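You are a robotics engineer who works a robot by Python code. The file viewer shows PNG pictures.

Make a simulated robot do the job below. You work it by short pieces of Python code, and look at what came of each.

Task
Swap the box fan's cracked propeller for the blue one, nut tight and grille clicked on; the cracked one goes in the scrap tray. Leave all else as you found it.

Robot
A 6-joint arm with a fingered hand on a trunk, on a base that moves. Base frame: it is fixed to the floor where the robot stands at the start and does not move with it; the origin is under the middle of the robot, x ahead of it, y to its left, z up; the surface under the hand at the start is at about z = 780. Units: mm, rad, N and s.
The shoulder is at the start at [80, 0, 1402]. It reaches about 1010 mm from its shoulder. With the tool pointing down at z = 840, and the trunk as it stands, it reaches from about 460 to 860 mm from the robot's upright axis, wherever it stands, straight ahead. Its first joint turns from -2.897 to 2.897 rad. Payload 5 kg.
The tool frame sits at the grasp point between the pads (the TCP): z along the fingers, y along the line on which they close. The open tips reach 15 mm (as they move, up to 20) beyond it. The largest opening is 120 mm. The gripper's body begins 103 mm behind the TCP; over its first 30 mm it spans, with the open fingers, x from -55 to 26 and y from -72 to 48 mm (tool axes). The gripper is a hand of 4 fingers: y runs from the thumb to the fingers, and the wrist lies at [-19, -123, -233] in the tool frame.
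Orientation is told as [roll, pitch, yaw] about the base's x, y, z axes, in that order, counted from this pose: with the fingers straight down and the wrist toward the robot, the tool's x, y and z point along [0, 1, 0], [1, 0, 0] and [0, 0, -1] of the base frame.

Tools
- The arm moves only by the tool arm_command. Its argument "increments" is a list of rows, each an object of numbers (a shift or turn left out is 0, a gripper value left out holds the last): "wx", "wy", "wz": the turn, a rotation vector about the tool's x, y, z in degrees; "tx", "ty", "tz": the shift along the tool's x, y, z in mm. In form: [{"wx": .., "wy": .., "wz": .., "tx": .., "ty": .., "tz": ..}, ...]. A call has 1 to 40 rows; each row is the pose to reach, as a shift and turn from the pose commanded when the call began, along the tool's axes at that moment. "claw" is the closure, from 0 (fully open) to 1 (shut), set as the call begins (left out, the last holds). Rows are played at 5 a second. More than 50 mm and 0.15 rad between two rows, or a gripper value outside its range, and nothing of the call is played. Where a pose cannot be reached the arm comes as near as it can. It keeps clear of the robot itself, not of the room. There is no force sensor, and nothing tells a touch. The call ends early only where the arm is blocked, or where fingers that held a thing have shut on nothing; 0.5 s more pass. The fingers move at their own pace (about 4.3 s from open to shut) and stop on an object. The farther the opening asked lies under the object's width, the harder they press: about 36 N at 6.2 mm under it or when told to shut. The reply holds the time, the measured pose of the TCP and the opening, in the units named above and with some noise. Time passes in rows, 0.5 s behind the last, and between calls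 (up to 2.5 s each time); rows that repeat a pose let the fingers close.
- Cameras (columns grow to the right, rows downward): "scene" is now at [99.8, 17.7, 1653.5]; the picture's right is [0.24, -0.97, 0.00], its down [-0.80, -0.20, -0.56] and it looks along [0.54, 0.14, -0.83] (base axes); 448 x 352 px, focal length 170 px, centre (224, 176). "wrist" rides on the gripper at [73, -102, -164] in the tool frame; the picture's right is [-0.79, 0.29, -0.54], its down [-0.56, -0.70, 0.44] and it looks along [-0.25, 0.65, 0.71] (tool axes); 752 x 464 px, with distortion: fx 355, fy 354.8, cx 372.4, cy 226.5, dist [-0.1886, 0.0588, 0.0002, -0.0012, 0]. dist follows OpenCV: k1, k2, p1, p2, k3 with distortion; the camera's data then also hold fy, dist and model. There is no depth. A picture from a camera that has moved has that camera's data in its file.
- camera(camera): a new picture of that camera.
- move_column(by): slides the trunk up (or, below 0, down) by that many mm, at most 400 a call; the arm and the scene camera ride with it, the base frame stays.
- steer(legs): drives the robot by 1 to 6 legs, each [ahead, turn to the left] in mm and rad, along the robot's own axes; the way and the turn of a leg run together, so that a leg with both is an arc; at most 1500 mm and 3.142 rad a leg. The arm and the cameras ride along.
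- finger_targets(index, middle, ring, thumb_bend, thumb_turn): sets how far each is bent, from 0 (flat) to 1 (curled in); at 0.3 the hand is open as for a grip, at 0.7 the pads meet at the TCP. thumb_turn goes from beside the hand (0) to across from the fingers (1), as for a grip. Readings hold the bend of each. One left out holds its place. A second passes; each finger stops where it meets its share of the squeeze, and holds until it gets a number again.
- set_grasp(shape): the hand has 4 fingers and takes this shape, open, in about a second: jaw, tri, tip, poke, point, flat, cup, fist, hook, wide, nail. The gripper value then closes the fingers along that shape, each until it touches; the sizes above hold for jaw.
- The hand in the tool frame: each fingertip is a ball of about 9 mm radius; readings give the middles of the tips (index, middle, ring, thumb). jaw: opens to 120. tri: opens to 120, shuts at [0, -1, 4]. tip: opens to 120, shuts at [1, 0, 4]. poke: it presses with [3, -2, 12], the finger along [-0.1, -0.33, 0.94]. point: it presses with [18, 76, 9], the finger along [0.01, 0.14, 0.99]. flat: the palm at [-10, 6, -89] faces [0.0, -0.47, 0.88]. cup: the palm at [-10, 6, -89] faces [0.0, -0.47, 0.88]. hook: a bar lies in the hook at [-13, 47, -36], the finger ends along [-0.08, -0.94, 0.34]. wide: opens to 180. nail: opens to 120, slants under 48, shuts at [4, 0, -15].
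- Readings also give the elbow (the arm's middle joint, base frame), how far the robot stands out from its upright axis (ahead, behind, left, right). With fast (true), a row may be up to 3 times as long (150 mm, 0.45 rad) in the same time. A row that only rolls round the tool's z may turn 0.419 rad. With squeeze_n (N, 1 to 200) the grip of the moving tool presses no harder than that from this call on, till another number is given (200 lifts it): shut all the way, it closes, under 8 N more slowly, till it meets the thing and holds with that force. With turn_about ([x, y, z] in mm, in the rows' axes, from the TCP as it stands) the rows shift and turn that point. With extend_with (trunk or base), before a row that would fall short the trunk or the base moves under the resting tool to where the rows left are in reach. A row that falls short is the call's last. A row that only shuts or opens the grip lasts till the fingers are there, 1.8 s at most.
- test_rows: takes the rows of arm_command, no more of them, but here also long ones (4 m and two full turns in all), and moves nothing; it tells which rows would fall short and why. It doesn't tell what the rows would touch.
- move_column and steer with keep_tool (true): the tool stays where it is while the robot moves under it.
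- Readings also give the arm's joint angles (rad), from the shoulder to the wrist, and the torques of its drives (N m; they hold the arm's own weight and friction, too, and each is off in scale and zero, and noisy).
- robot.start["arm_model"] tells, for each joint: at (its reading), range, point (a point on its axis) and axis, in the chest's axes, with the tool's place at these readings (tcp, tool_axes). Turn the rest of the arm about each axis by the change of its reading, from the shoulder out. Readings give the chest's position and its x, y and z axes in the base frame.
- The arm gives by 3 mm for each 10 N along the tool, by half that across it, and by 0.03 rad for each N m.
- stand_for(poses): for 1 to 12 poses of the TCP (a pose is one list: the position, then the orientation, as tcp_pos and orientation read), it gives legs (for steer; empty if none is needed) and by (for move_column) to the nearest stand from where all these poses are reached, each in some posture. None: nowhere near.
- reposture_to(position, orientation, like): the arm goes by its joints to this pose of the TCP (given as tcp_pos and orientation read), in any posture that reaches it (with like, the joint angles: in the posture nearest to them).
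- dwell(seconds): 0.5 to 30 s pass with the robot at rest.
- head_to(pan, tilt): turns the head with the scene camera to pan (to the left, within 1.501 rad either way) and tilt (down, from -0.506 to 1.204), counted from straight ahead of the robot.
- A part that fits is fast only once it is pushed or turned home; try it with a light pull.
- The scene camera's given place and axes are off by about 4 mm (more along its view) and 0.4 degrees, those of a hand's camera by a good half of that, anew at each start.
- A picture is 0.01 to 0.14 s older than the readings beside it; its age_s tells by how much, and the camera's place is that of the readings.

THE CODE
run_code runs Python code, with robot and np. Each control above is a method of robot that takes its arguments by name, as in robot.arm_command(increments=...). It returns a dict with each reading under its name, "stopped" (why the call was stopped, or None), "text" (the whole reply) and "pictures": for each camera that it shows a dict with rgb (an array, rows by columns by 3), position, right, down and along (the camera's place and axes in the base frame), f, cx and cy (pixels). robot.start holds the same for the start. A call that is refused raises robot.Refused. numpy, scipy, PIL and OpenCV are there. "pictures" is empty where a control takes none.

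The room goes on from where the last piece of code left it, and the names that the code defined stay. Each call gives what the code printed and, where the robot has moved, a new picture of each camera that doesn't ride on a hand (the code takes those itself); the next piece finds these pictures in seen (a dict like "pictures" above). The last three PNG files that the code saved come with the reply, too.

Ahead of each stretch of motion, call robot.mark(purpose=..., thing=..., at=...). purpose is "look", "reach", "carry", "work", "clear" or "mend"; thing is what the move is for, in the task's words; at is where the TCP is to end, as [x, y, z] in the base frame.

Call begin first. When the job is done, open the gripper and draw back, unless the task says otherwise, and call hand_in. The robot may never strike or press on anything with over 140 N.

Request:
begin()

```text
The code runs in /workdir/runs/start0.
time: 0.0
tcp_pos: [539.9, 468.9, 1019.6]
orientation: [-0.002, 0.001, -0.001]
finger_gap: 119.7
shape: jaw
bend: [0.3, 0.3, 0.3, 0.3, 0.97]
fingertips: [[8.6, 68.3, 3.6], [-14.9, 69.1, 5.3], [-36.2, 69.2, 0.2], [-0.4, -69.8, 2.1]]
joint angles: [-0.929, 0.599, 0.0, 1.588, -0.51, -1.738, 0.724]
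joint torques: [1.53, 21.52, -1.03, 9.75, -0.96, 1.12, -0.06]
elbow: [236.9, 206.2, 1088.4]
trunk travel left (down, up): [-681.0, 159.0]
robot x, y, heading: [-0.2, -3.1, -0.002]
stands out: [631.0, 296.0, 560.0, 338.0]
chest position: [0.1, 0.1, 1402.1]
chest axes: [[1.0, 0.0, -0.0001], [0.0, 1.0, -0.0002], [0.0001, 0.0002, 1.0]]
head pan, tilt: [0.244, 0.977]
at 0 s; pictures: scene
```

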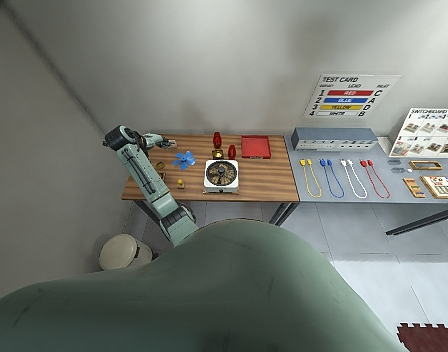

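```python
from PIL import Image
import cv2, json
print(robot.start.keys())
print(robot.start['arm_model'])
print([m for m in dir(robot) if not m.startswith('_')])
r=robot.camera(camera='scene')
P=r['pictures']['scene']
print({k:v for k,v in P.items() if k!='rgb'})
im=Image.fromarray(P['rgb'])
im.crop((110,110,310,220)).resize((1400,770),Image.BICUBIC).save('a.png')
r=robot.camera(camera='wrist')
W=r['pictures']['wrist']
print({k:v for k,v in W.items() if k!='rgb'})
Image.fromarray(W['rgb']).save('b.png')
print(r['text'])
```

```text
dict_keys(['stopped', 'text', 'time', 'tcp_pos', 'orientation', 'finger_gap', 'shape', 'bend', 'fingertips', 'joint angles', 'joint torques', 'elbow', 'trunk travel left (down, up)', 'robot x, y, heading', 'stands out', 'chest position', 'chest axes', 'head pan, tilt', 'pictures', 'arm_model'])
{'at': [-0.92782, 0.59882, 0.0, 1.58755, -0.50981, -1.738, 0.72449], 'range': [[-2.86234, 2.86234], [-1.15192, 2.16421], [0.0, 0.0], [0.03491, 2.56563], [-2.86234, 2.86234], [-2.00713, 2.00713], [-3.00197, 3.00197]], 'point': [[79.9, -0.2, 105.1], [79.9, -0.2, 0.1], [121.2, 54.9, -100.8], [236.7, 209.1, -314.4], [303.3, 298.0, -283.1], [416.4, 449.0, -149.7], [458.6, 449.0, -205.6]], 'axis': [[0.0001, 0.0002, -1.0], [0.8003, -0.5996, 0.0], [0.0, 0.0, 0.0], [0.8003, -0.5996, 0.0], [0.4895, 0.6534, 0.5775], [0.5296, -0.7489, 0.3984], [0.6016, 0.0005, -0.7988]], 'slides': [False, False, False, False, False, False, False], 'tcp': [539.3, 468.6, -382.7], 'tool_axes': [[-0.0002, 1.0, 0.0005], [1.0, 0.0002, -0.0002], [-0.0002, 0.0005, -1.0]]}
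['Refused', 'start']
{'position': array([  99.8,   17.7, 1653.5]), 'right': array([ 2.419e-01, -9.703e-01,  1.000e-04]), 'down': array([-0.8043, -0.2006, -0.5594]), 'along': array([ 0.5428,  0.1352, -0.8289]), 'f': 170.5, 'cx': 224.0, 'cy': 176.0, 'age_s': 0.089}
{'position': array([ 438.7,  544. , 1182.7]), 'right': array([ 0.2877, -0.7895,  0.5422]), 'down': array([-0.702 , -0.5589, -0.4414]), 'along': array([ 0.6514, -0.2537, -0.715 ]), 'f': 355.0, 'cx': 372.4, 'cy': 226.5, 'fy': 354.8, 'dist': array([-0.1886,  0.0588,  0.0002, -0.0012,  0.    ]), 'model': 'radial', 'age_s': 0.114}
taken
at 0 s; pictures: a.png, b.png
```

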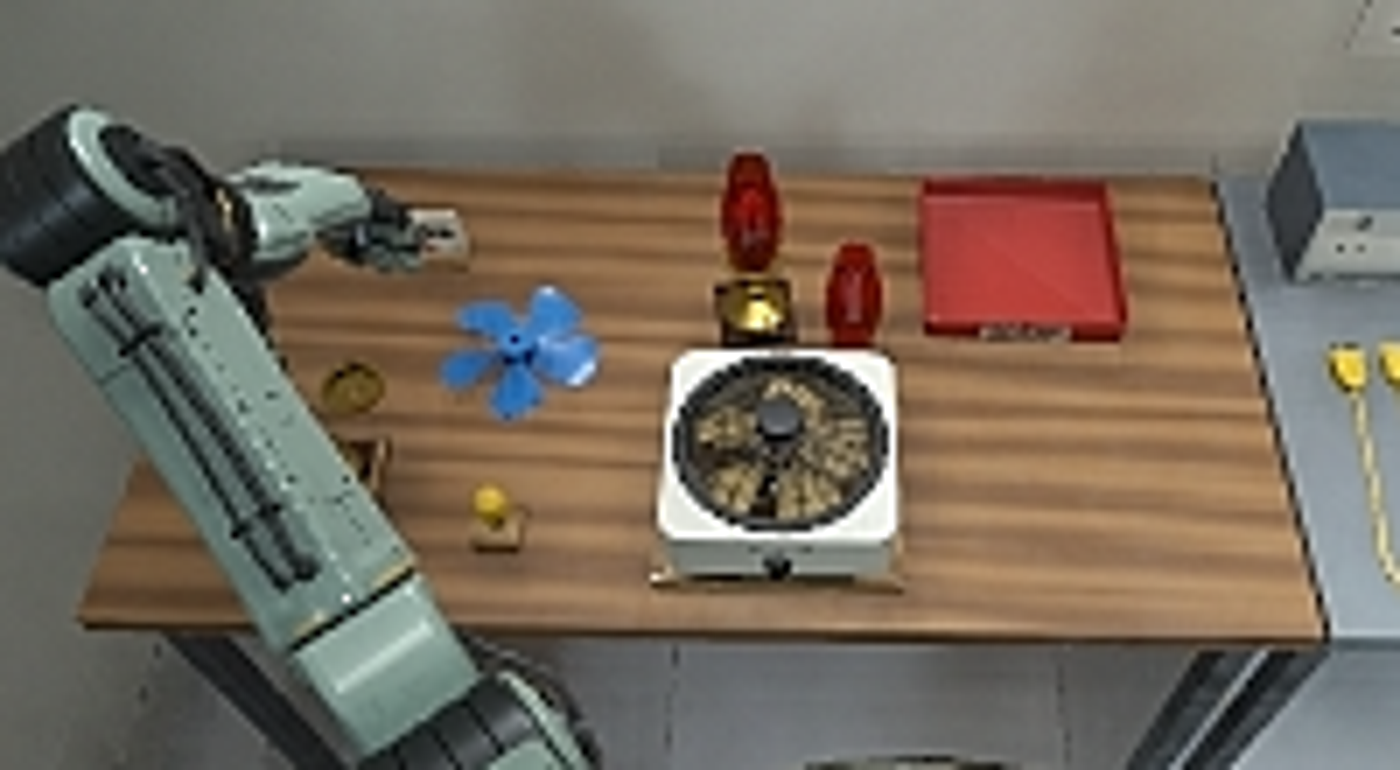

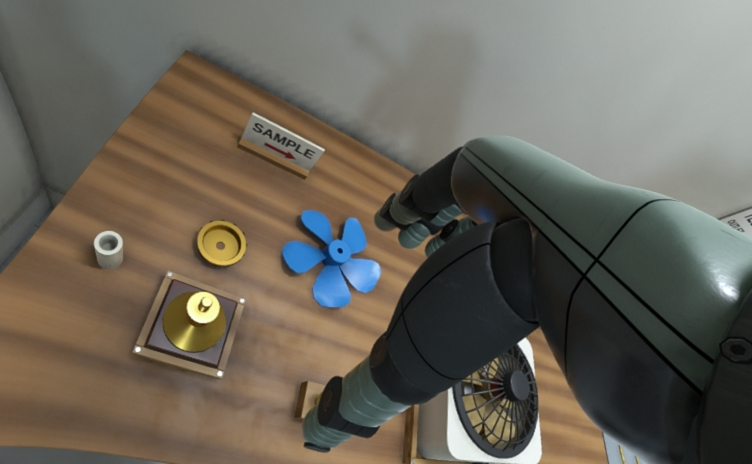

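```python
from scipy.spatial.transform import Rotation as Rot
def ray(P,u,v):
    if 'dist' in P:
        K=np.array([[P['f'],0,P['cx']],[0,P['fy'],P['cy']],[0,0,1.]])
        p=cv2.undistortPointsIter(np.array([[[u,v]]],float),K,np.array(P['dist']),None,None,(3,100,1e-9))[0,0]
    else:
        p=[(u-P['cx'])/P['f'],(v-P['cy'])/P['f']]
    d=P['right']*p[0]+P['down']*p[1]+P['along']
    return d/np.linalg.norm(d)
def onz(P,u,v,z):
    d=ray(P,u,v); return P['position']+d*(z-P['position'][2])/d[2]
def proj(P,X):
    X=np.atleast_2d(np.array(X,float))-P['position']
    x=X@P['right'];y=X@P['down'];z=X@P['along']
    x=x/z;y=y/z
    if 'dist' in P:
        k1,k2,p1,p2,k3=P['dist']; r2=x*x+y*y; s=1+k1*r2+k2*r2*r2+k3*r2**3
        x,y=x*s+2*p1*x*y+p2*(r2+2*x*x), y*s+p1*(r2+2*y*y)+2*p2*x*y
    return np.stack([x*P['f']+P['cx'],y*P.get('fy',P['f'])+P['cy']],1)
def tri(obs):
    A=np.zeros((3,3));b=np.zeros(3)
    for P,u,v in obs:
        d=ray(P,u,v);M=np.eye(3)-np.outer(d,d);A+=M;b+=M@P['position']
    X=np.linalg.solve(A,b)
    return X,[ (proj(P,X)[0]-[u,v]).round(1).tolist() for P,u,v in obs]
def crop(P,box,s,name,pts=None,grid=True):
    rgb=P['rgb'] if isinstance(P,dict) else P
    im=np.array(Image.fromarray(rgb).crop(box).resize((int((box[2]-box[0])*s),int((box[3]-box[1])*s)),Image.BICUBIC))
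    if grid:
        st=10 if s>=5 else (20 if s>=3 else 50)
        for u in range((box[0]//st+1)*st,box[2],st):
            x=int((u+.5-box[0])*s); cv2.line(im,(x,0),(x,8),(255,255,0),1); cv2.putText(im,str(u),(x-12,20),0,.38,(255,255,0),1)
        for v in range((box[1]//st+1)*st,box[3],st):
            y=int((v+.5-box[1])*s); cv2.line(im,(0,y),(8,y),(255,255,0),1); cv2.putText(im,str(v),(10,y+4),0,.38,(255,255,0),1)
    if pts is not None:
        for u,v in proj(P,pts):
            cv2.circle(im,(int(round((u+.5-box[0])*s)),int(round((v+.5-box[1])*s))),1,(0,255,0),-1)
    Image.fromarray(im).save(name)
def avgpic(cam,n=6):
    ps=[robot.camera(camera=cam)['pictures'][cam] for i in range(n)]
    Q=dict(ps[-1]); Q['rgb']=np.mean([p['rgb'].astype(float) for p in ps],0).round().astype(np.uint8)
    for k in ['position','right','down','along']: Q[k]=np.mean([p[k] for p in ps],0)
    return Q
def ortho(P,x0,x1,y0,y1,z,s,name):
    # picture: up = +x, right = -y
    ys=np.arange(y1,y0,-1/s); xs=np.arange(x1,x0,-1/s)
    Y,X=np.meshgrid(ys,xs)
    uv=proj(P,np.stack([X.ravel(),Y.ravel(),np.full(X.size,z)],1)).astype(np.float32)
    im=cv2.remap(P['rgb'],uv[:,0].reshape(X.shape),uv[:,1].reshape(X.shape),cv2.INTER_CUBIC)
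    st=50 if s<3 else (20 if s<6 else 10)
    for y in range((int(y0)//st+1)*st,int(y1),st):
        c=int((y1-y)*s); cv2.line(im,(c,0),(c,8),(255,255,0),1); cv2.putText(im,str(y),(c-12,20),0,.38,(255,255,0),1)
    for x in range((int(x0)//st+1)*st,int(x1),st):
        c=int((x1-x)*s); cv2.line(im,(0,c),(8,c),(255,255,0),1); cv2.putText(im,str(x),(10,c+4),0,.38,(255,255,0),1)
    Image.fromarray(im).save(name)
np.set_printoptions(precision=2,suppress=True)
S0=avgpic('scene'); W0=avgpic('wrist')
crop(S0,(195,125,280,200),14,'a.png')
crop(W0,(390,320,570,464),7,'b.png')
ortho(S0,350,1000,-400,850,780,1.1,'c.png')
print(tri([(S0,183.5,158),(W0,339,251)]))
print(tri([(S0,220.5,169),(W0,520,385)]))
```

```text
(array([717.34, 440.44, 808.54]), [[-0.2, 1.0], [2.9, -4.1]])
(array([631.12, 171.1 , 894.63]), [[-0.2, 0.9], [2.1, -3.3]])
at 0 s; pictures: a.png, b.png, c.png
```

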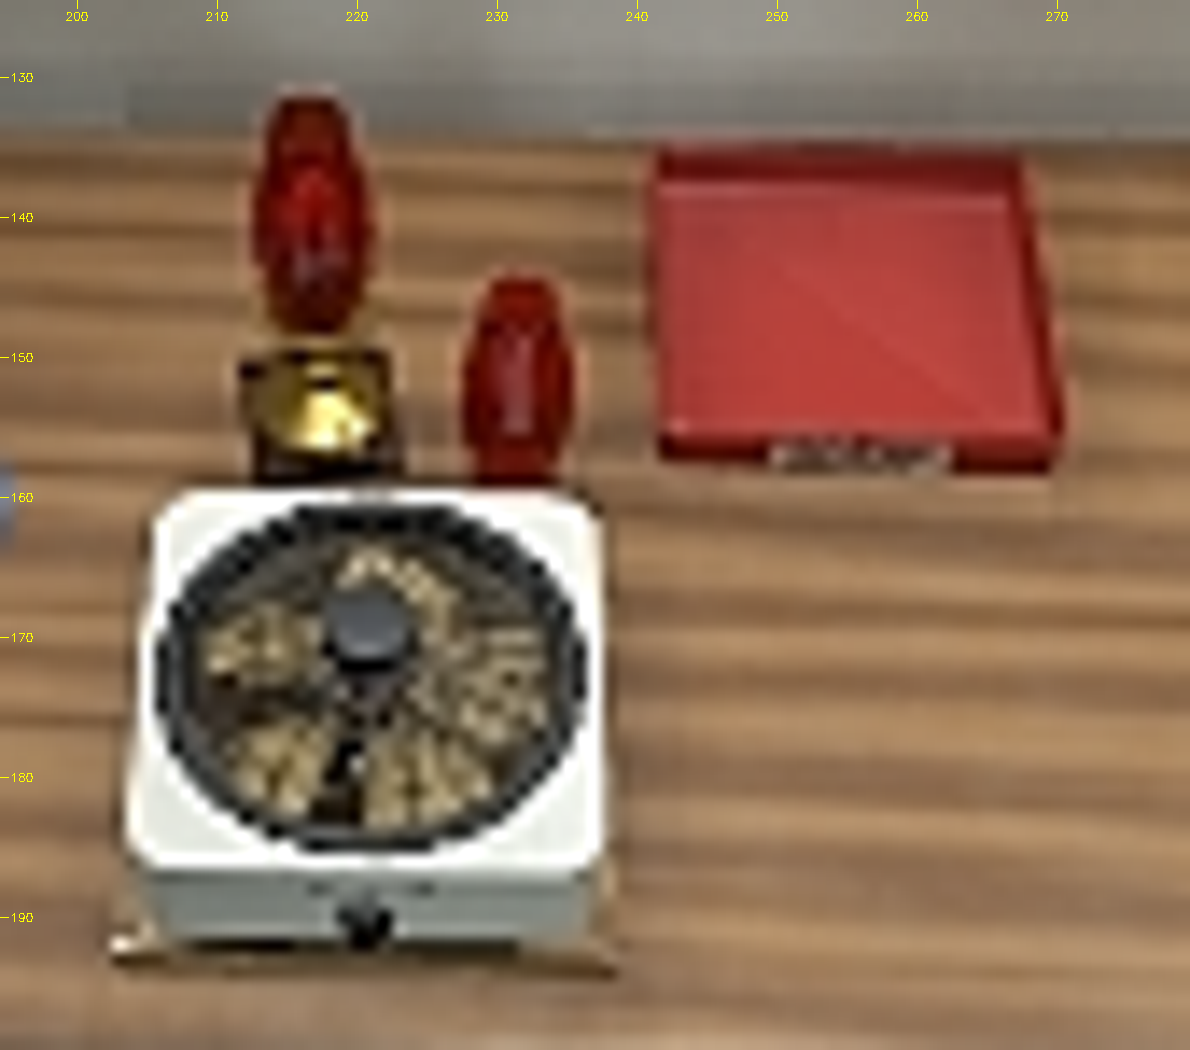

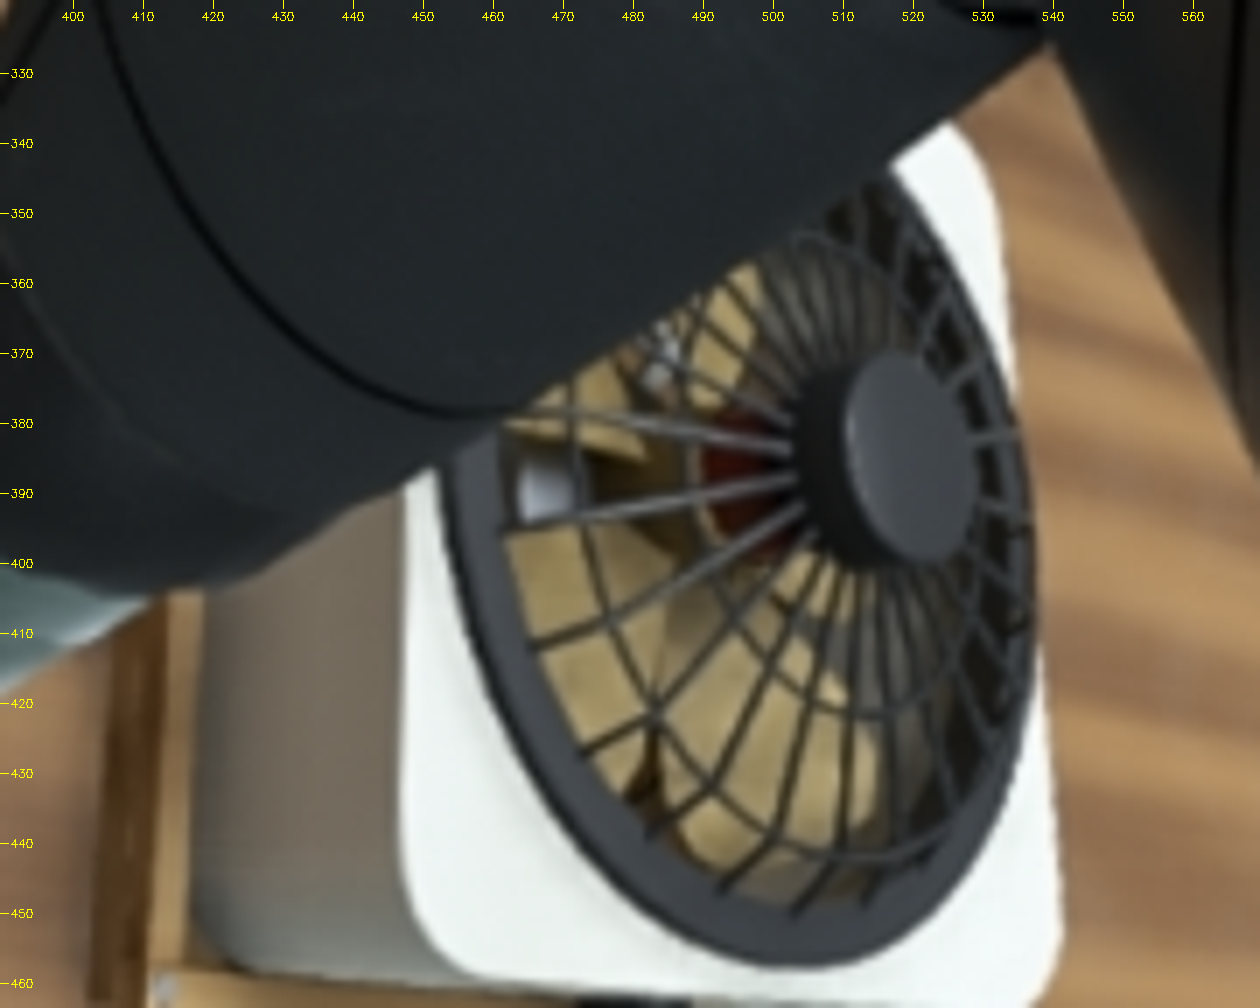

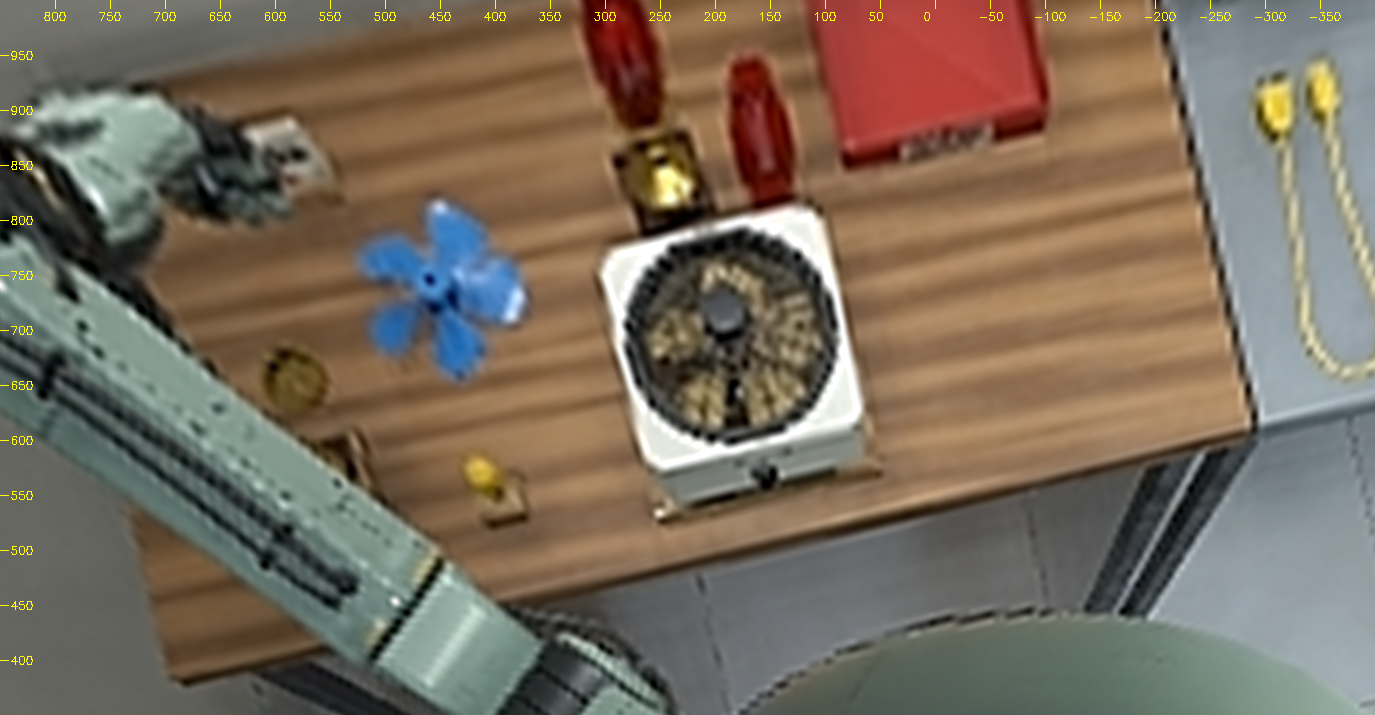

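```python
AM=robot.start['arm_model']
R0=np.array([[0,1,0],[1,0,0],[0,0,-1.]]).T
def RM(rpy): return Rot.from_euler('xyz',rpy).as_matrix()@R0
def RPY(R): return Rot.from_matrix(R@R0.T).as_euler('xyz')
def YAW(d): return RM([0,0,np.radians(d)])
def fk(q,chest=np.array([0,0,1402.])):
    R=np.eye(3);t=np.zeros(3);pts=[]
    for i in range(7):
        a=np.array(AM['axis'][i]);p=np.array(AM['point'][i])
        pts.append(R@p+t+chest)
        if np.linalg.norm(a)<.5: continue
        Ri=Rot.from_rotvec(a/np.linalg.norm(a)*(q[i]-AM['at'][i])).as_matrix()
        t=t+R@(p-Ri@p);R=R@Ri
    return R@np.array(AM['tcp'])+t+chest, R@np.array(AM['tool_axes']).T, np.array(pts)
from scipy.optimize import least_squares
IDX=[0,1,3,4,5,6]
LO=np.array(AM['range'])[IDX,0];HI=np.array(AM['range'])[IDX,1]
def ik(p,R,q0,chest=np.array([0,0,1402.])):
    def f(x):
        q=np.zeros(7);q[IDX]=x
        pp,RR,_=fk(q,chest)
        return np.r_[pp-p,300*Rot.from_matrix(RR@R.T).as_rotvec()]
    s=least_squares(f,np.clip(np.array(q0)[IDX],LO+1e-4,HI-1e-4),bounds=(LO,HI))
    q=np.zeros(7);q[IDX]=s.x
    return q,np.linalg.norm(s.fun)
for cz in [1402,1302]:
  print('chest',cz)
  for sg in (1,-1):
    q=np.array(AM['at'])
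    for d in range(0,200,20):
        ch=np.array([0,0,cz])
        q,e=ik(np.array([631,171,870.]),YAW(sg*d),q,ch)
        print(sg*d,q,round(e,1),fk(q,ch)[2][3])
        if e>5:break
for n,(u,v,z) in dict(trayFL=(242,157,780),trayFR=(270,158,780),trayBL=(241.5,135.5,805),trayBR=(267.5,135.5,805),vase1=(216.5,132,880),vase2=(232,145,880)).items(): print(n,onz(S0,u,v,z))
print(proj(W0,[[539.9,468.9,1019.6]]))
crop(W0,(60,90,420,464),3.4,'a.png')
```

```text
chest 1402
0 [-0.34  0.21  0.    1.74 -0.21 -1.34  0.32] 0.0 [ 197.19   41.42 1012.47]
20 [-0.25  0.22  0.    1.73  0.06 -1.31 -0.1 ] 0.0 [ 202.1    30.5  1012.97]
40 [-0.16  0.27  0.    1.67  0.32 -1.37 -0.51] 0.0 [ 222.14   23.28 1019.33]
60 [-0.11  0.35  0.    1.55  0.51 -1.49 -0.88] 0.0 [ 253.73   18.75 1032.34]
80 [-0.08  0.45  0.    1.38  0.62 -1.63 -1.21] 0.0 [ 291.76   17.91 1052.69]
100 [-0.09  0.57  0.    1.18  0.66 -1.76 -1.53] 0.0 [ 331.62   22.63 1080.52]
120 [-0.12  0.7   0.    0.95  0.62 -1.87 -1.86] 0.0 [ 369.88   34.17 1115.7 ]
140 [-0.16  0.84  0.    0.68  0.51 -1.93 -2.2 ] 0.0 [ 404.64   52.73 1159.11]
160 [-0.22  1.07  0.    0.21  0.34 -1.83 -2.58] 0.2 [ 446.42   80.11 1239.29]
180 [-0.28  1.07  0.    0.21  0.17 -1.89 -2.86] 7.9 [ 441.93  102.24 1241.66]
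0 [-0.34  0.21  0.    1.74 -0.21 -1.34  0.32] 0.0 [ 197.19   41.42 1012.47]
-20 [-0.43  0.25  0.    1.68 -0.44 -1.45  0.72] 0.0 [ 207.27   57.73 1017.75]
-40 [-0.49  0.33  0.    1.57 -0.59 -1.62  1.07] 0.0 [ 229.07   78.82 1029.53]
-60 [-0.52  0.43  0.    1.41 -0.66 -1.78  1.4 ] 0.0 [ 258.86  101.25 1048.57]
-80 [-0.51  0.55  0.    1.22 -0.65 -1.93  1.73] 0.0 [ 293.73  120.82 1075.1 ]
-100 [-0.49  0.69  0.    0.95 -0.55 -2.01  2.09] 6.9 [ 335.22  135.92 1112.99]
chest 1302
0 [-0.34  0.31  0.    1.92 -0.2  -1.61  0.27] 0.0 [232.06  53.77 926.29]
20 [-0.25  0.31  0.    1.91  0.06 -1.58 -0.08] 0.0 [237.78  39.44 926.86]
40 [-0.16  0.36  0.    1.84  0.31 -1.62 -0.43] 0.0 [255.95  28.84 934.05]
60 [-0.11  0.43  0.    1.73  0.51 -1.71 -0.75] 0.0 [283.34  21.96 947.96]
80 [-0.08  0.52  0.    1.57  0.65 -1.83 -1.06] 0.0 [315.56  19.94 968.4 ]
100 [-0.09  0.63  0.    1.38  0.71 -1.96 -1.36] 0.0 [348.46  24.16 994.57]
120 [-0.12  0.75  0.    1.1   0.68 -2.01 -1.71] 24.2 [ 384.64   36.94 1031.82]
0 [-0.34  0.31  0.    1.92 -0.2  -1.61  0.27] 0.0 [232.06  53.77 926.29]
-20 [-0.43  0.35  0.    1.86 -0.44 -1.7   0.6 ] 0.0 [239.    72.16 932.3 ]
-40 [-0.49  0.41  0.    1.75 -0.62 -1.83  0.92] 0.0 [256.2   93.18 945.03]
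-60 [-0.52  0.5   0.    1.6  -0.72 -1.98  1.23] 0.0 [280.61 113.59 964.36]
-80 [-0.51  0.58  0.    1.38 -0.73 -2.01  1.57] 36.9 [304.19 124.91 983.76]
trayFL [849.57  80.51 780.  ]
trayFR [ 886.11 -101.9   780.  ]
trayBL [1024.7  119.2  805. ]
trayBR [1069.69  -61.18  805.  ]
vase1 [935.65 277.19 880.  ]
vase2 [844.79 151.88 880.  ]
[[372.34 301.42]]
at 0 s; pictures: a.png
```

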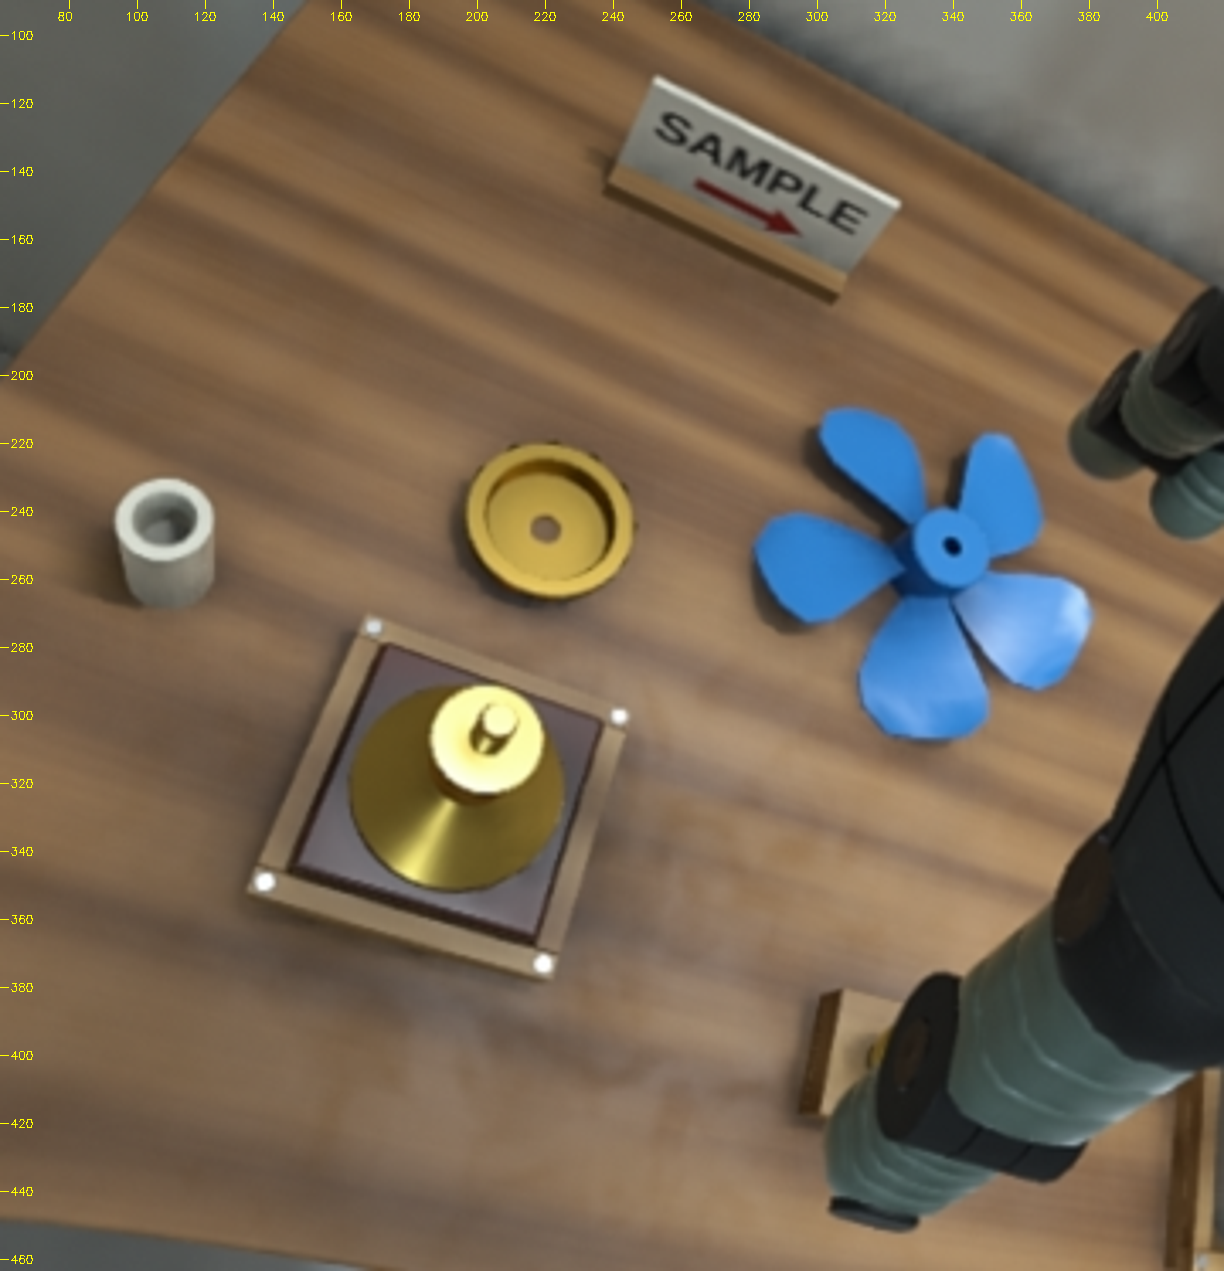

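```python
from scipy.spatial.transform import Slerp
class St: pass
C=St(); C.p=np.array(robot.start['tcp_pos'],float); C.R=RM([0,0,0]); C.last=robot.start
def mkrows(poses):
    rows=[]
    for p,R in poses:
        t=C.R.T@(np.array(p,float)-C.p); w=np.degrees(Rot.from_matrix(C.R.T@R).as_rotvec())
        rows.append(dict(tx=float(t[0]),ty=float(t[1]),tz=float(t[2]),wx=float(w[0]),wy=float(w[1]),wz=float(w[2])))
    return rows
def seg(p0,Ra,p1,Rb,step=40,ang=0.13,n=None):
    p0=np.array(p0,float);p1=np.array(p1,float)
    w=Rot.from_matrix(Rb@Ra.T).as_rotvec()
    if n is None: n=max(1,int(np.ceil(max(np.linalg.norm(p1-p0)/step,np.linalg.norm(w)/ang)-1e-6)))
    return [(p0+(p1-p0)*k/n,Rot.from_rotvec(w*k/n).as_matrix()@Ra) for k in range(1,n+1)]
def path(*wps):
    out=[];p,R=C.p,C.R
    for w in wps:
        p1=np.array(w[0],float);R1=R if len(w)<2 or w[1] is None else w[1];st=w[2] if len(w)>2 else 40
        out+=seg(p,R,p1,R1,st);p,R=p1,R1
    return out
def show(r):
    print('t',r['time'],'stopped',r['stopped'],'| tcp',r['tcp_pos'],'rpy',np.degrees(r['orientation']),'| cmd',C.p,np.degrees(RPY(C.R)),'| gap',r['finger_gap'])
    print('   tips',r['fingertips'],'bend',r['bend'],'\n   q',r['joint angles'],'tau',r['joint torques'],'chest',r['chest position'])
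def play(poses,**kw):
    r=robot.arm_command(increments=mkrows(poses),**kw)
    C.p,C.R=np.array(poses[-1][0],float),poses[-1][1]; C.last=r
    if r['stopped']:
        print('STOPPED',r['text']); C.p=np.array(r['tcp_pos']);C.R=RM(r['orientation'])
    show(r); return r
def hold(n=1): return [(C.p,C.R)]*n
robot.mark(purpose='reach',thing='grille',at=[620,170,985])
r=play(path(([590,290,1010],YAW(8),35)))
print(r['text']); print(r['pictures'].keys())
W1=avgpic('wrist',4)
r=play(path(([620,170,985],YAW(14),35)))
W2=avgpic('wrist',4)
crop(W1,(0,0,752,464),2,'a.png');crop(W2,(0,0,752,464),2,'b.png')
```

```text
t 1.7 stopped None | tcp [589.0, 289.2, 1010.4] rpy [0.23 0.11 7.96] | cmd [ 590.  290. 1010.] [0. 0. 8.] | gap 119.9
   tips [[8.6, 68.3, 3.6], [-14.9, 69.1, 5.3], [-36.2, 69.2, 0.2], [0.4, -70.0, 2.6]] bend [0.3, 0.3, 0.3, 0.3, 0.97] 
   q [-0.574, 0.387, 0.0, 1.934, -0.257, -1.717, 0.319] tau [1.69, 16.1, 0.09, 9.89, -0.5, 1.51, -0.11] chest [0.1, -0.2, 1402.1]
time: 1.7
tcp_pos: [589.0, 289.2, 1010.4]
orientation: [0.004, 0.002, 0.139]
finger_gap: 119.9
shape: jaw
bend: [0.3, 0.3, 0.3, 0.3, 0.97]
fingertips: [[8.6, 68.3, 3.6], [-14.9, 69.1, 5.3], [-36.2, 69.2, 0.2], [0.4, -70.0, 2.6]]
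joint angles: [-0.574, 0.387, 0.0, 1.934, -0.257, -1.717, 0.319]
joint torques: [1.69, 16.1, 0.09, 9.89, -0.5, 1.51, -0.11]
elbow: [238.7, 100.4, 1039.1]
joints allow a turn about the tool's z of: [0.873, -1.745]
trunk travel left (down, up): [-681.0, 159.0]
robot x, y, heading: [-0.2, -3.1, -0.002]
stands out: [683.0, 296.0, 362.0, 338.0]
chest position: [0.1, -0.2, 1402.1]
chest axes: [[1.0, 0.0001, -0.0001], [-0.0001, 1.0, 0.0001], [0.0001, -0.0001, 1.0]]
head pan, tilt: [0.244, 0.977]
dict_keys([])
t 3.0 stopped None | tcp [619.1, 169.6, 984.6] rpy [-0.11  0.17 14.27] | cmd [620. 170. 985.] [ 0.  0. 14.] | gap 119.9
   tips [[8.6, 68.3, 3.6], [-14.9, 69.1, 5.3], [-36.2, 69.2, 0.2], [0.4, -70.0, 2.6]] bend [0.3, 0.3, 0.3, 0.3, 0.97] 
   q [-0.278, 0.307, 0.0, 1.976, -0.017, -1.641, 0.019] tau [1.26, 14.66, -0.3, 10.78, -0.1, 1.27, -0.03] chest [0.2, -0.4, 1402.1]
at 3 s; pictures: scene, a.png, b.png
```

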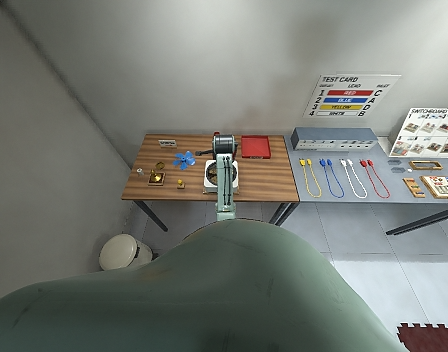

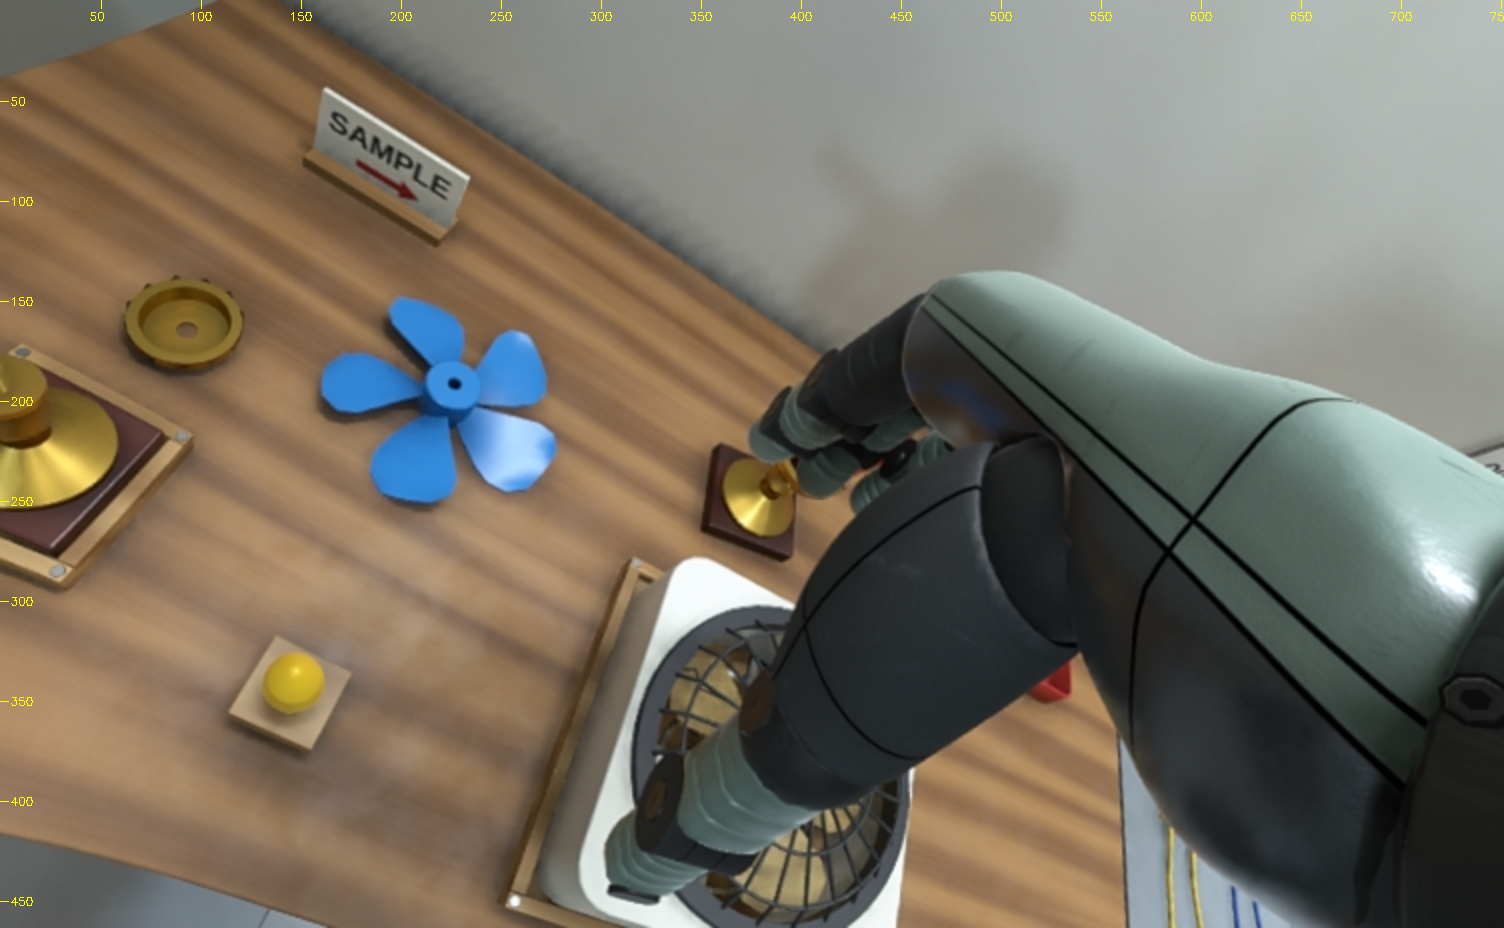

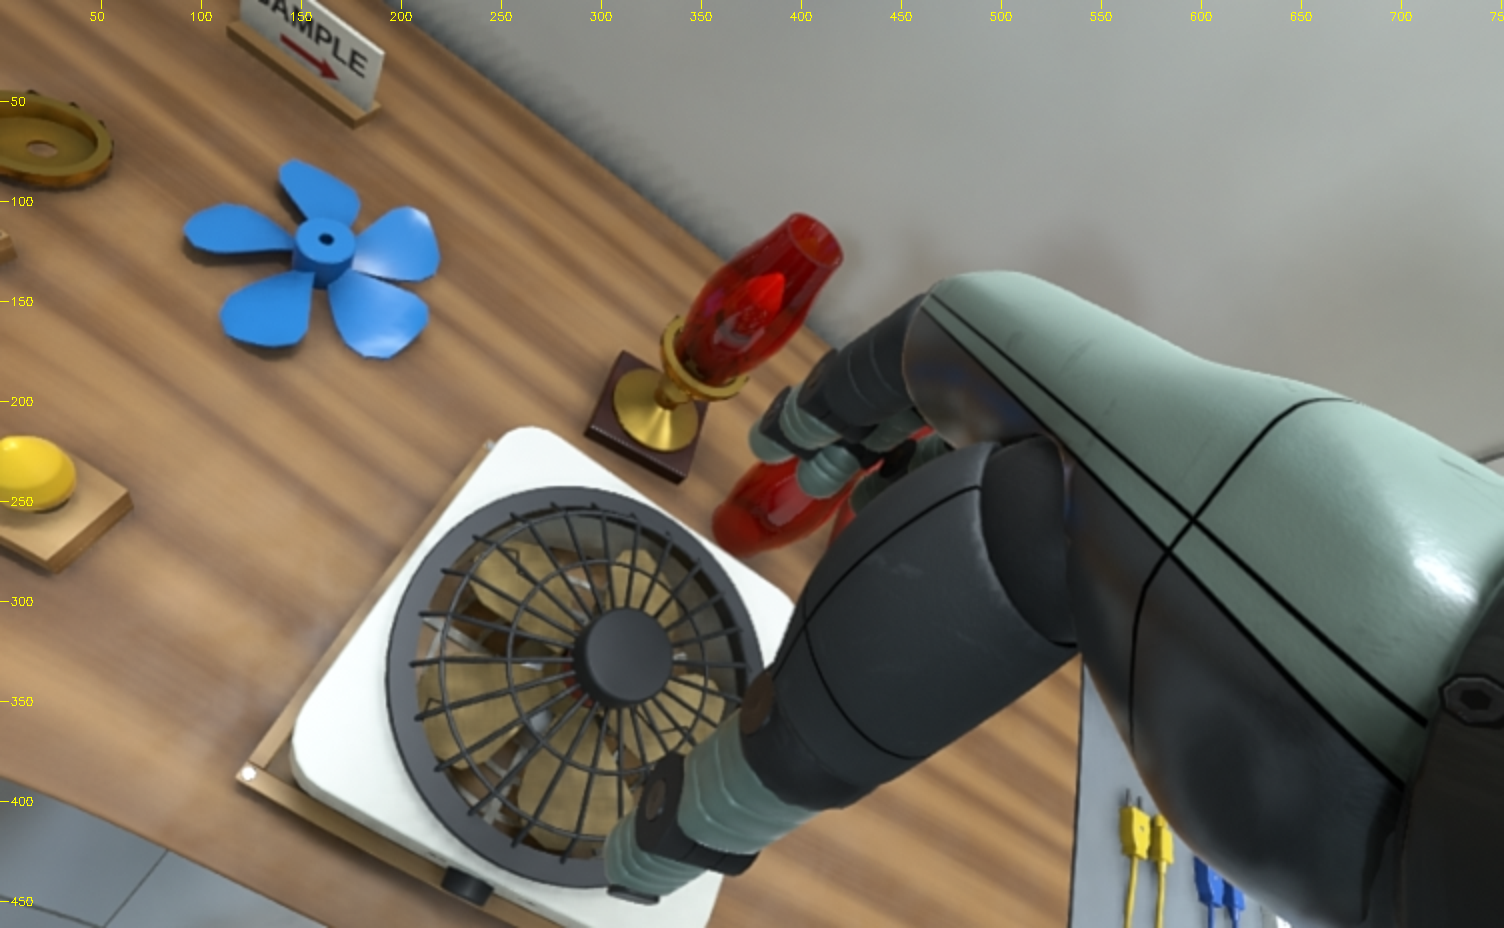

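```python
S1=seen['scene']
crop(W2,(180,230,400,464),6,'a.png')
def multi(items,name,h=16,s=12):
    ims=[]
    for P,u,v in items:
        u=int(u);v=int(v);crop(P,(u-h,v-h,u+h,v+h),s,'/tmp/t.png');ims.append(np.array(Image.open('/tmp/t.png')))
    while len(ims)%4: ims.append(ims[0]*0)
    Image.fromarray(np.vstack([np.hstack(ims[i:i+4]) for i in range(0,len(ims),4)])).save(name)
multi([(W0,339,250),(W1,227,191),(W2,163,119),(W0,413,455),(W1,257,450),(W2,124,386),(W1,318,281),(W2,244,222),(W0,242,300),(W1,91,218),(W0,219,373),(W1,29,285)],'b.png')
```

```text
at 3 s; pictures: a.png, t.png, b.png
```

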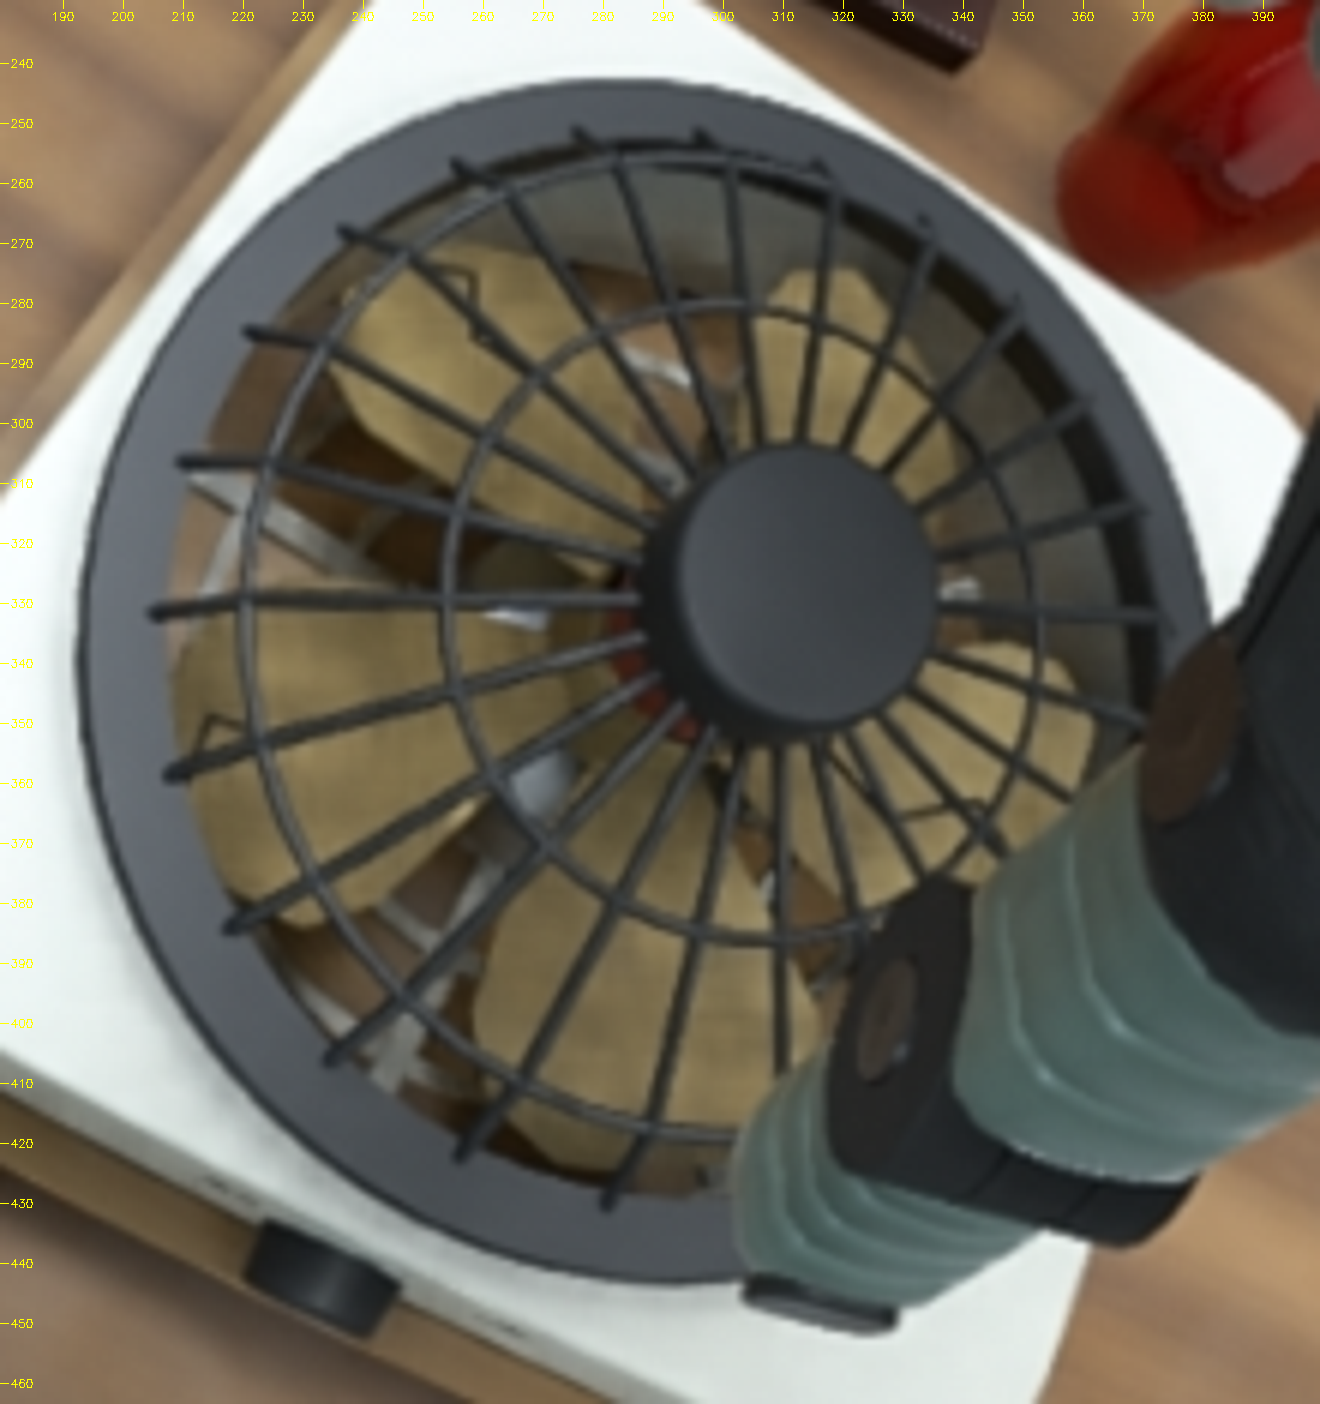

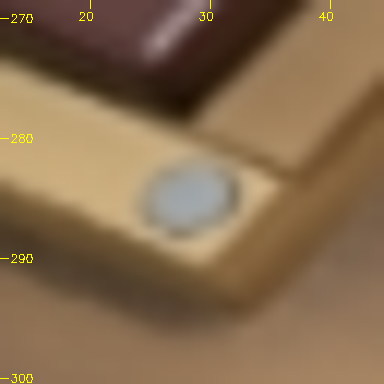

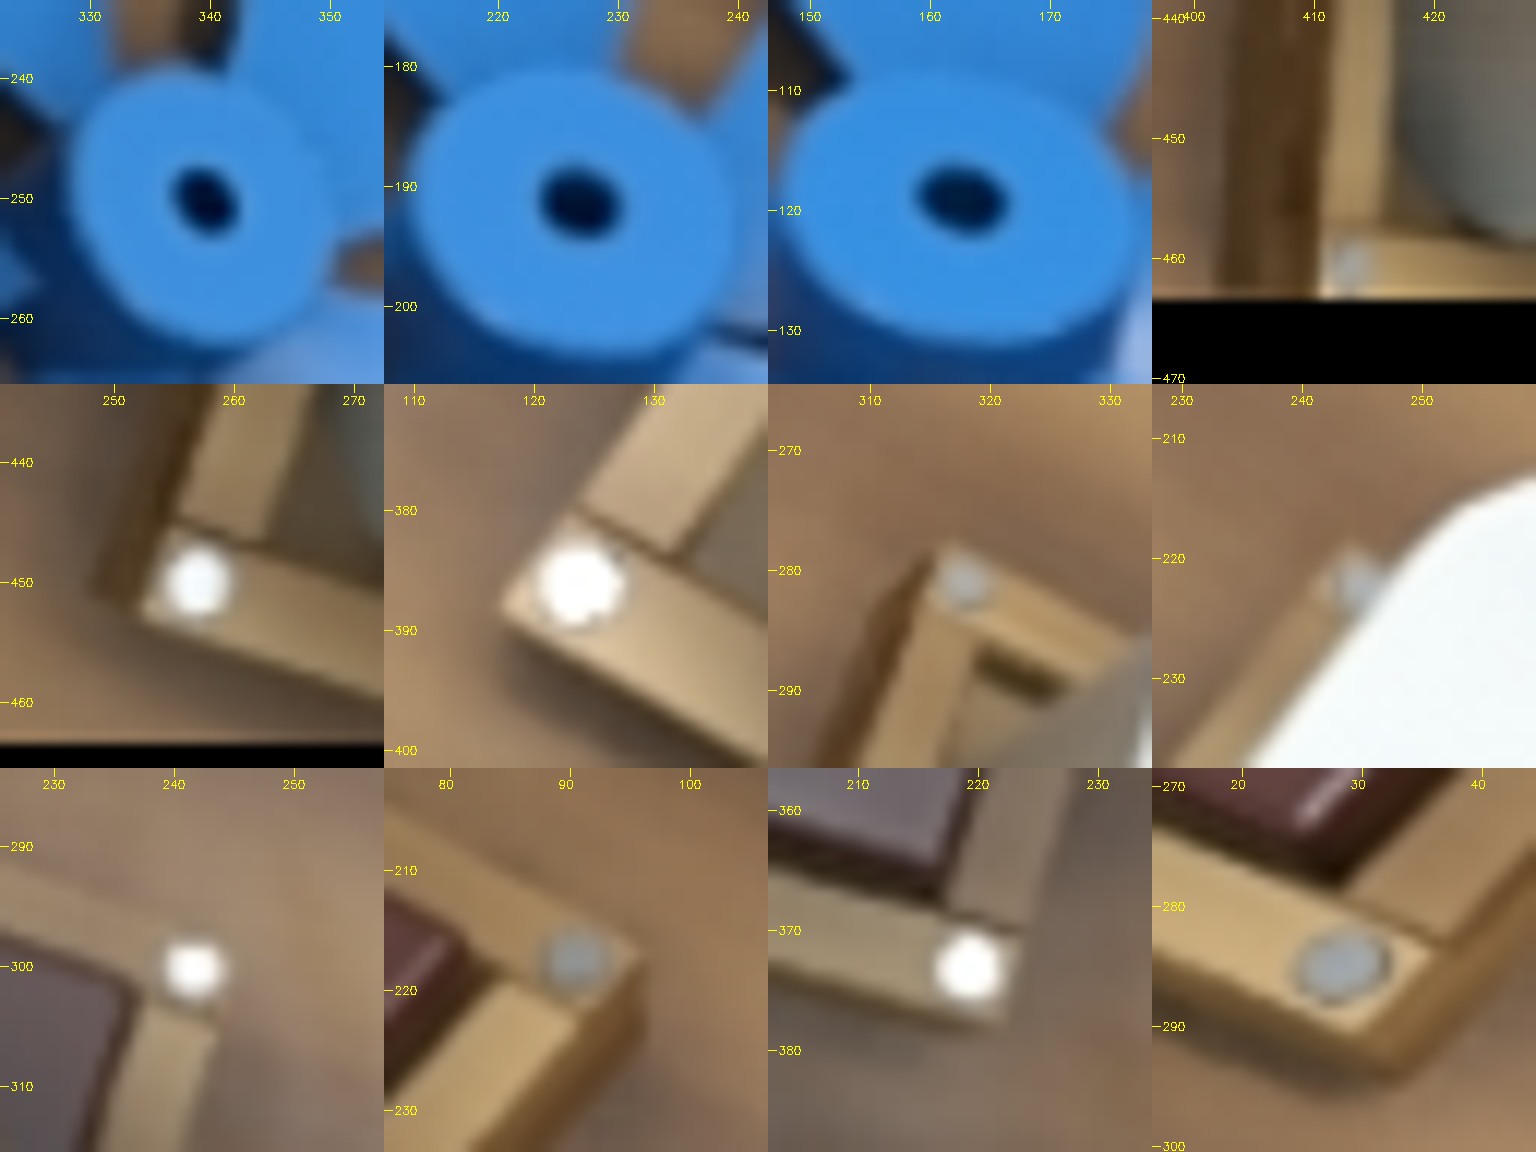

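```python
OB=dict(blue=[(W0,339.6,250.3),(W1,226.8,191.3),(W2,162.6,119.2)],
nFL=[(W0,413.1,460.6),(W1,257,449.9),(W2,123.8,386.3)],
nBL=[(W1,318,281.1),(W2,244.6,222.1)],
l1=[(W0,241.6,300.2),(W1,90.5,217.5)],l2=[(W0,219.2,373.1),(W1,28.2,284.9)])
for k,o in OB.items(): print(k,tri(o))
def circ(c,r,n=72):
    a=np.linspace(0,2*np.pi,n,endpoint=False); return np.array(c)+r*np.stack([np.cos(a),np.sin(a),0*a],1)
def fitcirc(obs,x0,fix={}):
    # obs: (P,[(u,v)..]); x = cx,cy,z,r
    free=[i for i in range(4) if i not in fix]
    def full(x):
        X=np.array(x0,float);X[free]=x
        for i,v in fix.items():X[i]=v
        return X
    def f(x):
        X=full(x);out=[]
        for P,pts in obs:
            for u,v in pts:
                q=onz(P,u,v,X[2]);out.append(np.hypot(q[0]-X[0],q[1]-X[1])-X[3])
        return out
    s=least_squares(f,np.array(x0,float)[free]);return full(s.x),np.std(s.fun).round(2)
def px(box0,s,pts): return [(box0[0]+x/s-.5,box0[1]+y/s-.5) for x,y in pts]
k2=px((180,230),6,[(678,575),(700,497),(800,446),(890,485),(938,590),(905,685),(820,724),(720,680)])
k0=px((390,320),7,[(845,420),(890,352),(950,385),(980,480),(935,562),(870,515)])
print('knob',fitcirc([(W2,k2),(W0,k0)],[631,171,895,18]))
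r2=px((180,230),6,[(86,650),(135,400),(320,172),(620,80),(900,160),(1100,360),(1210,610),(670,1280),(400,1205),(180,980)])
r0=px((390,320),7,[(445,480),(520,740),(650,900),(800,965),(950,870),(1030,620),(1015,400),(900,175)])
print('ring',fitcirc([(W2,r2),(W0,r0)],[631,171,855,85]))
b0=px((323,234),12,[(70,180),(170,68),(290,130),(332,240),(230,345),(110,280)])
b1=px((211,175),12,[(410-384,200),(560-384,68),(700-384,135),(735-384,230),(600-384,355),(460-384,305)])
b2=px((147,103),12,[(785-768,190),(930-768,80),(1100-768,145),(1135-768,230),(990-768,345),(840-768,295)])
print('hub',fitcirc([(W0,b0),(W1,b1),(W2,b2)],[717,440,808,17]))
```

```text
blue (array([715.13, 440.11, 804.11]), [[0.3, -0.7], [-0.1, 0.4], [-0.4, 0.4]])
nFL (array([512.65, 241.65, 796.85]), [[0.3, -0.9], [-0.6, 0.1], [-0.4, 1.0]])
nBL (array([705.32, 285.78, 798.77]), [[0.1, -0.1], [-0.1, 0.1]])
l1 (array([588.65, 516.1 , 794.14]), [[0.1, -0.3], [-0.2, 0.3]])
l2 (array([508.83, 498.29, 793.67]), [[0.1, -0.3], [-0.3, 0.3]])
knob (array([630.87, 167.28, 888.6 ,  19.44]), np.float64(0.9))
ring (array([632.51, 166.8 , 852.71,  89.34]), np.float64(1.11))
hub (array([715.36, 440.19, 802.68,  16.65]), np.float64(0.66))
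at 3 s; pictures: none, as the robot has not moved
```

```python
pts=np.vstack([circ([630.9,167.3,888.6],19.4),circ([630.9,167.3,872],19.4),circ([632.5,166.8,852.7],89.3,150)])
crop(W0,(430,330,560,464),8,'a.png',pts)
crop(W2,(250,280,370,390),8,'b.png',pts)
ortho(S1,350,1100,-330,800,780,1.2,'c.png')
```

```text
at 3 s; pictures: a.png, b.png, c.png
```

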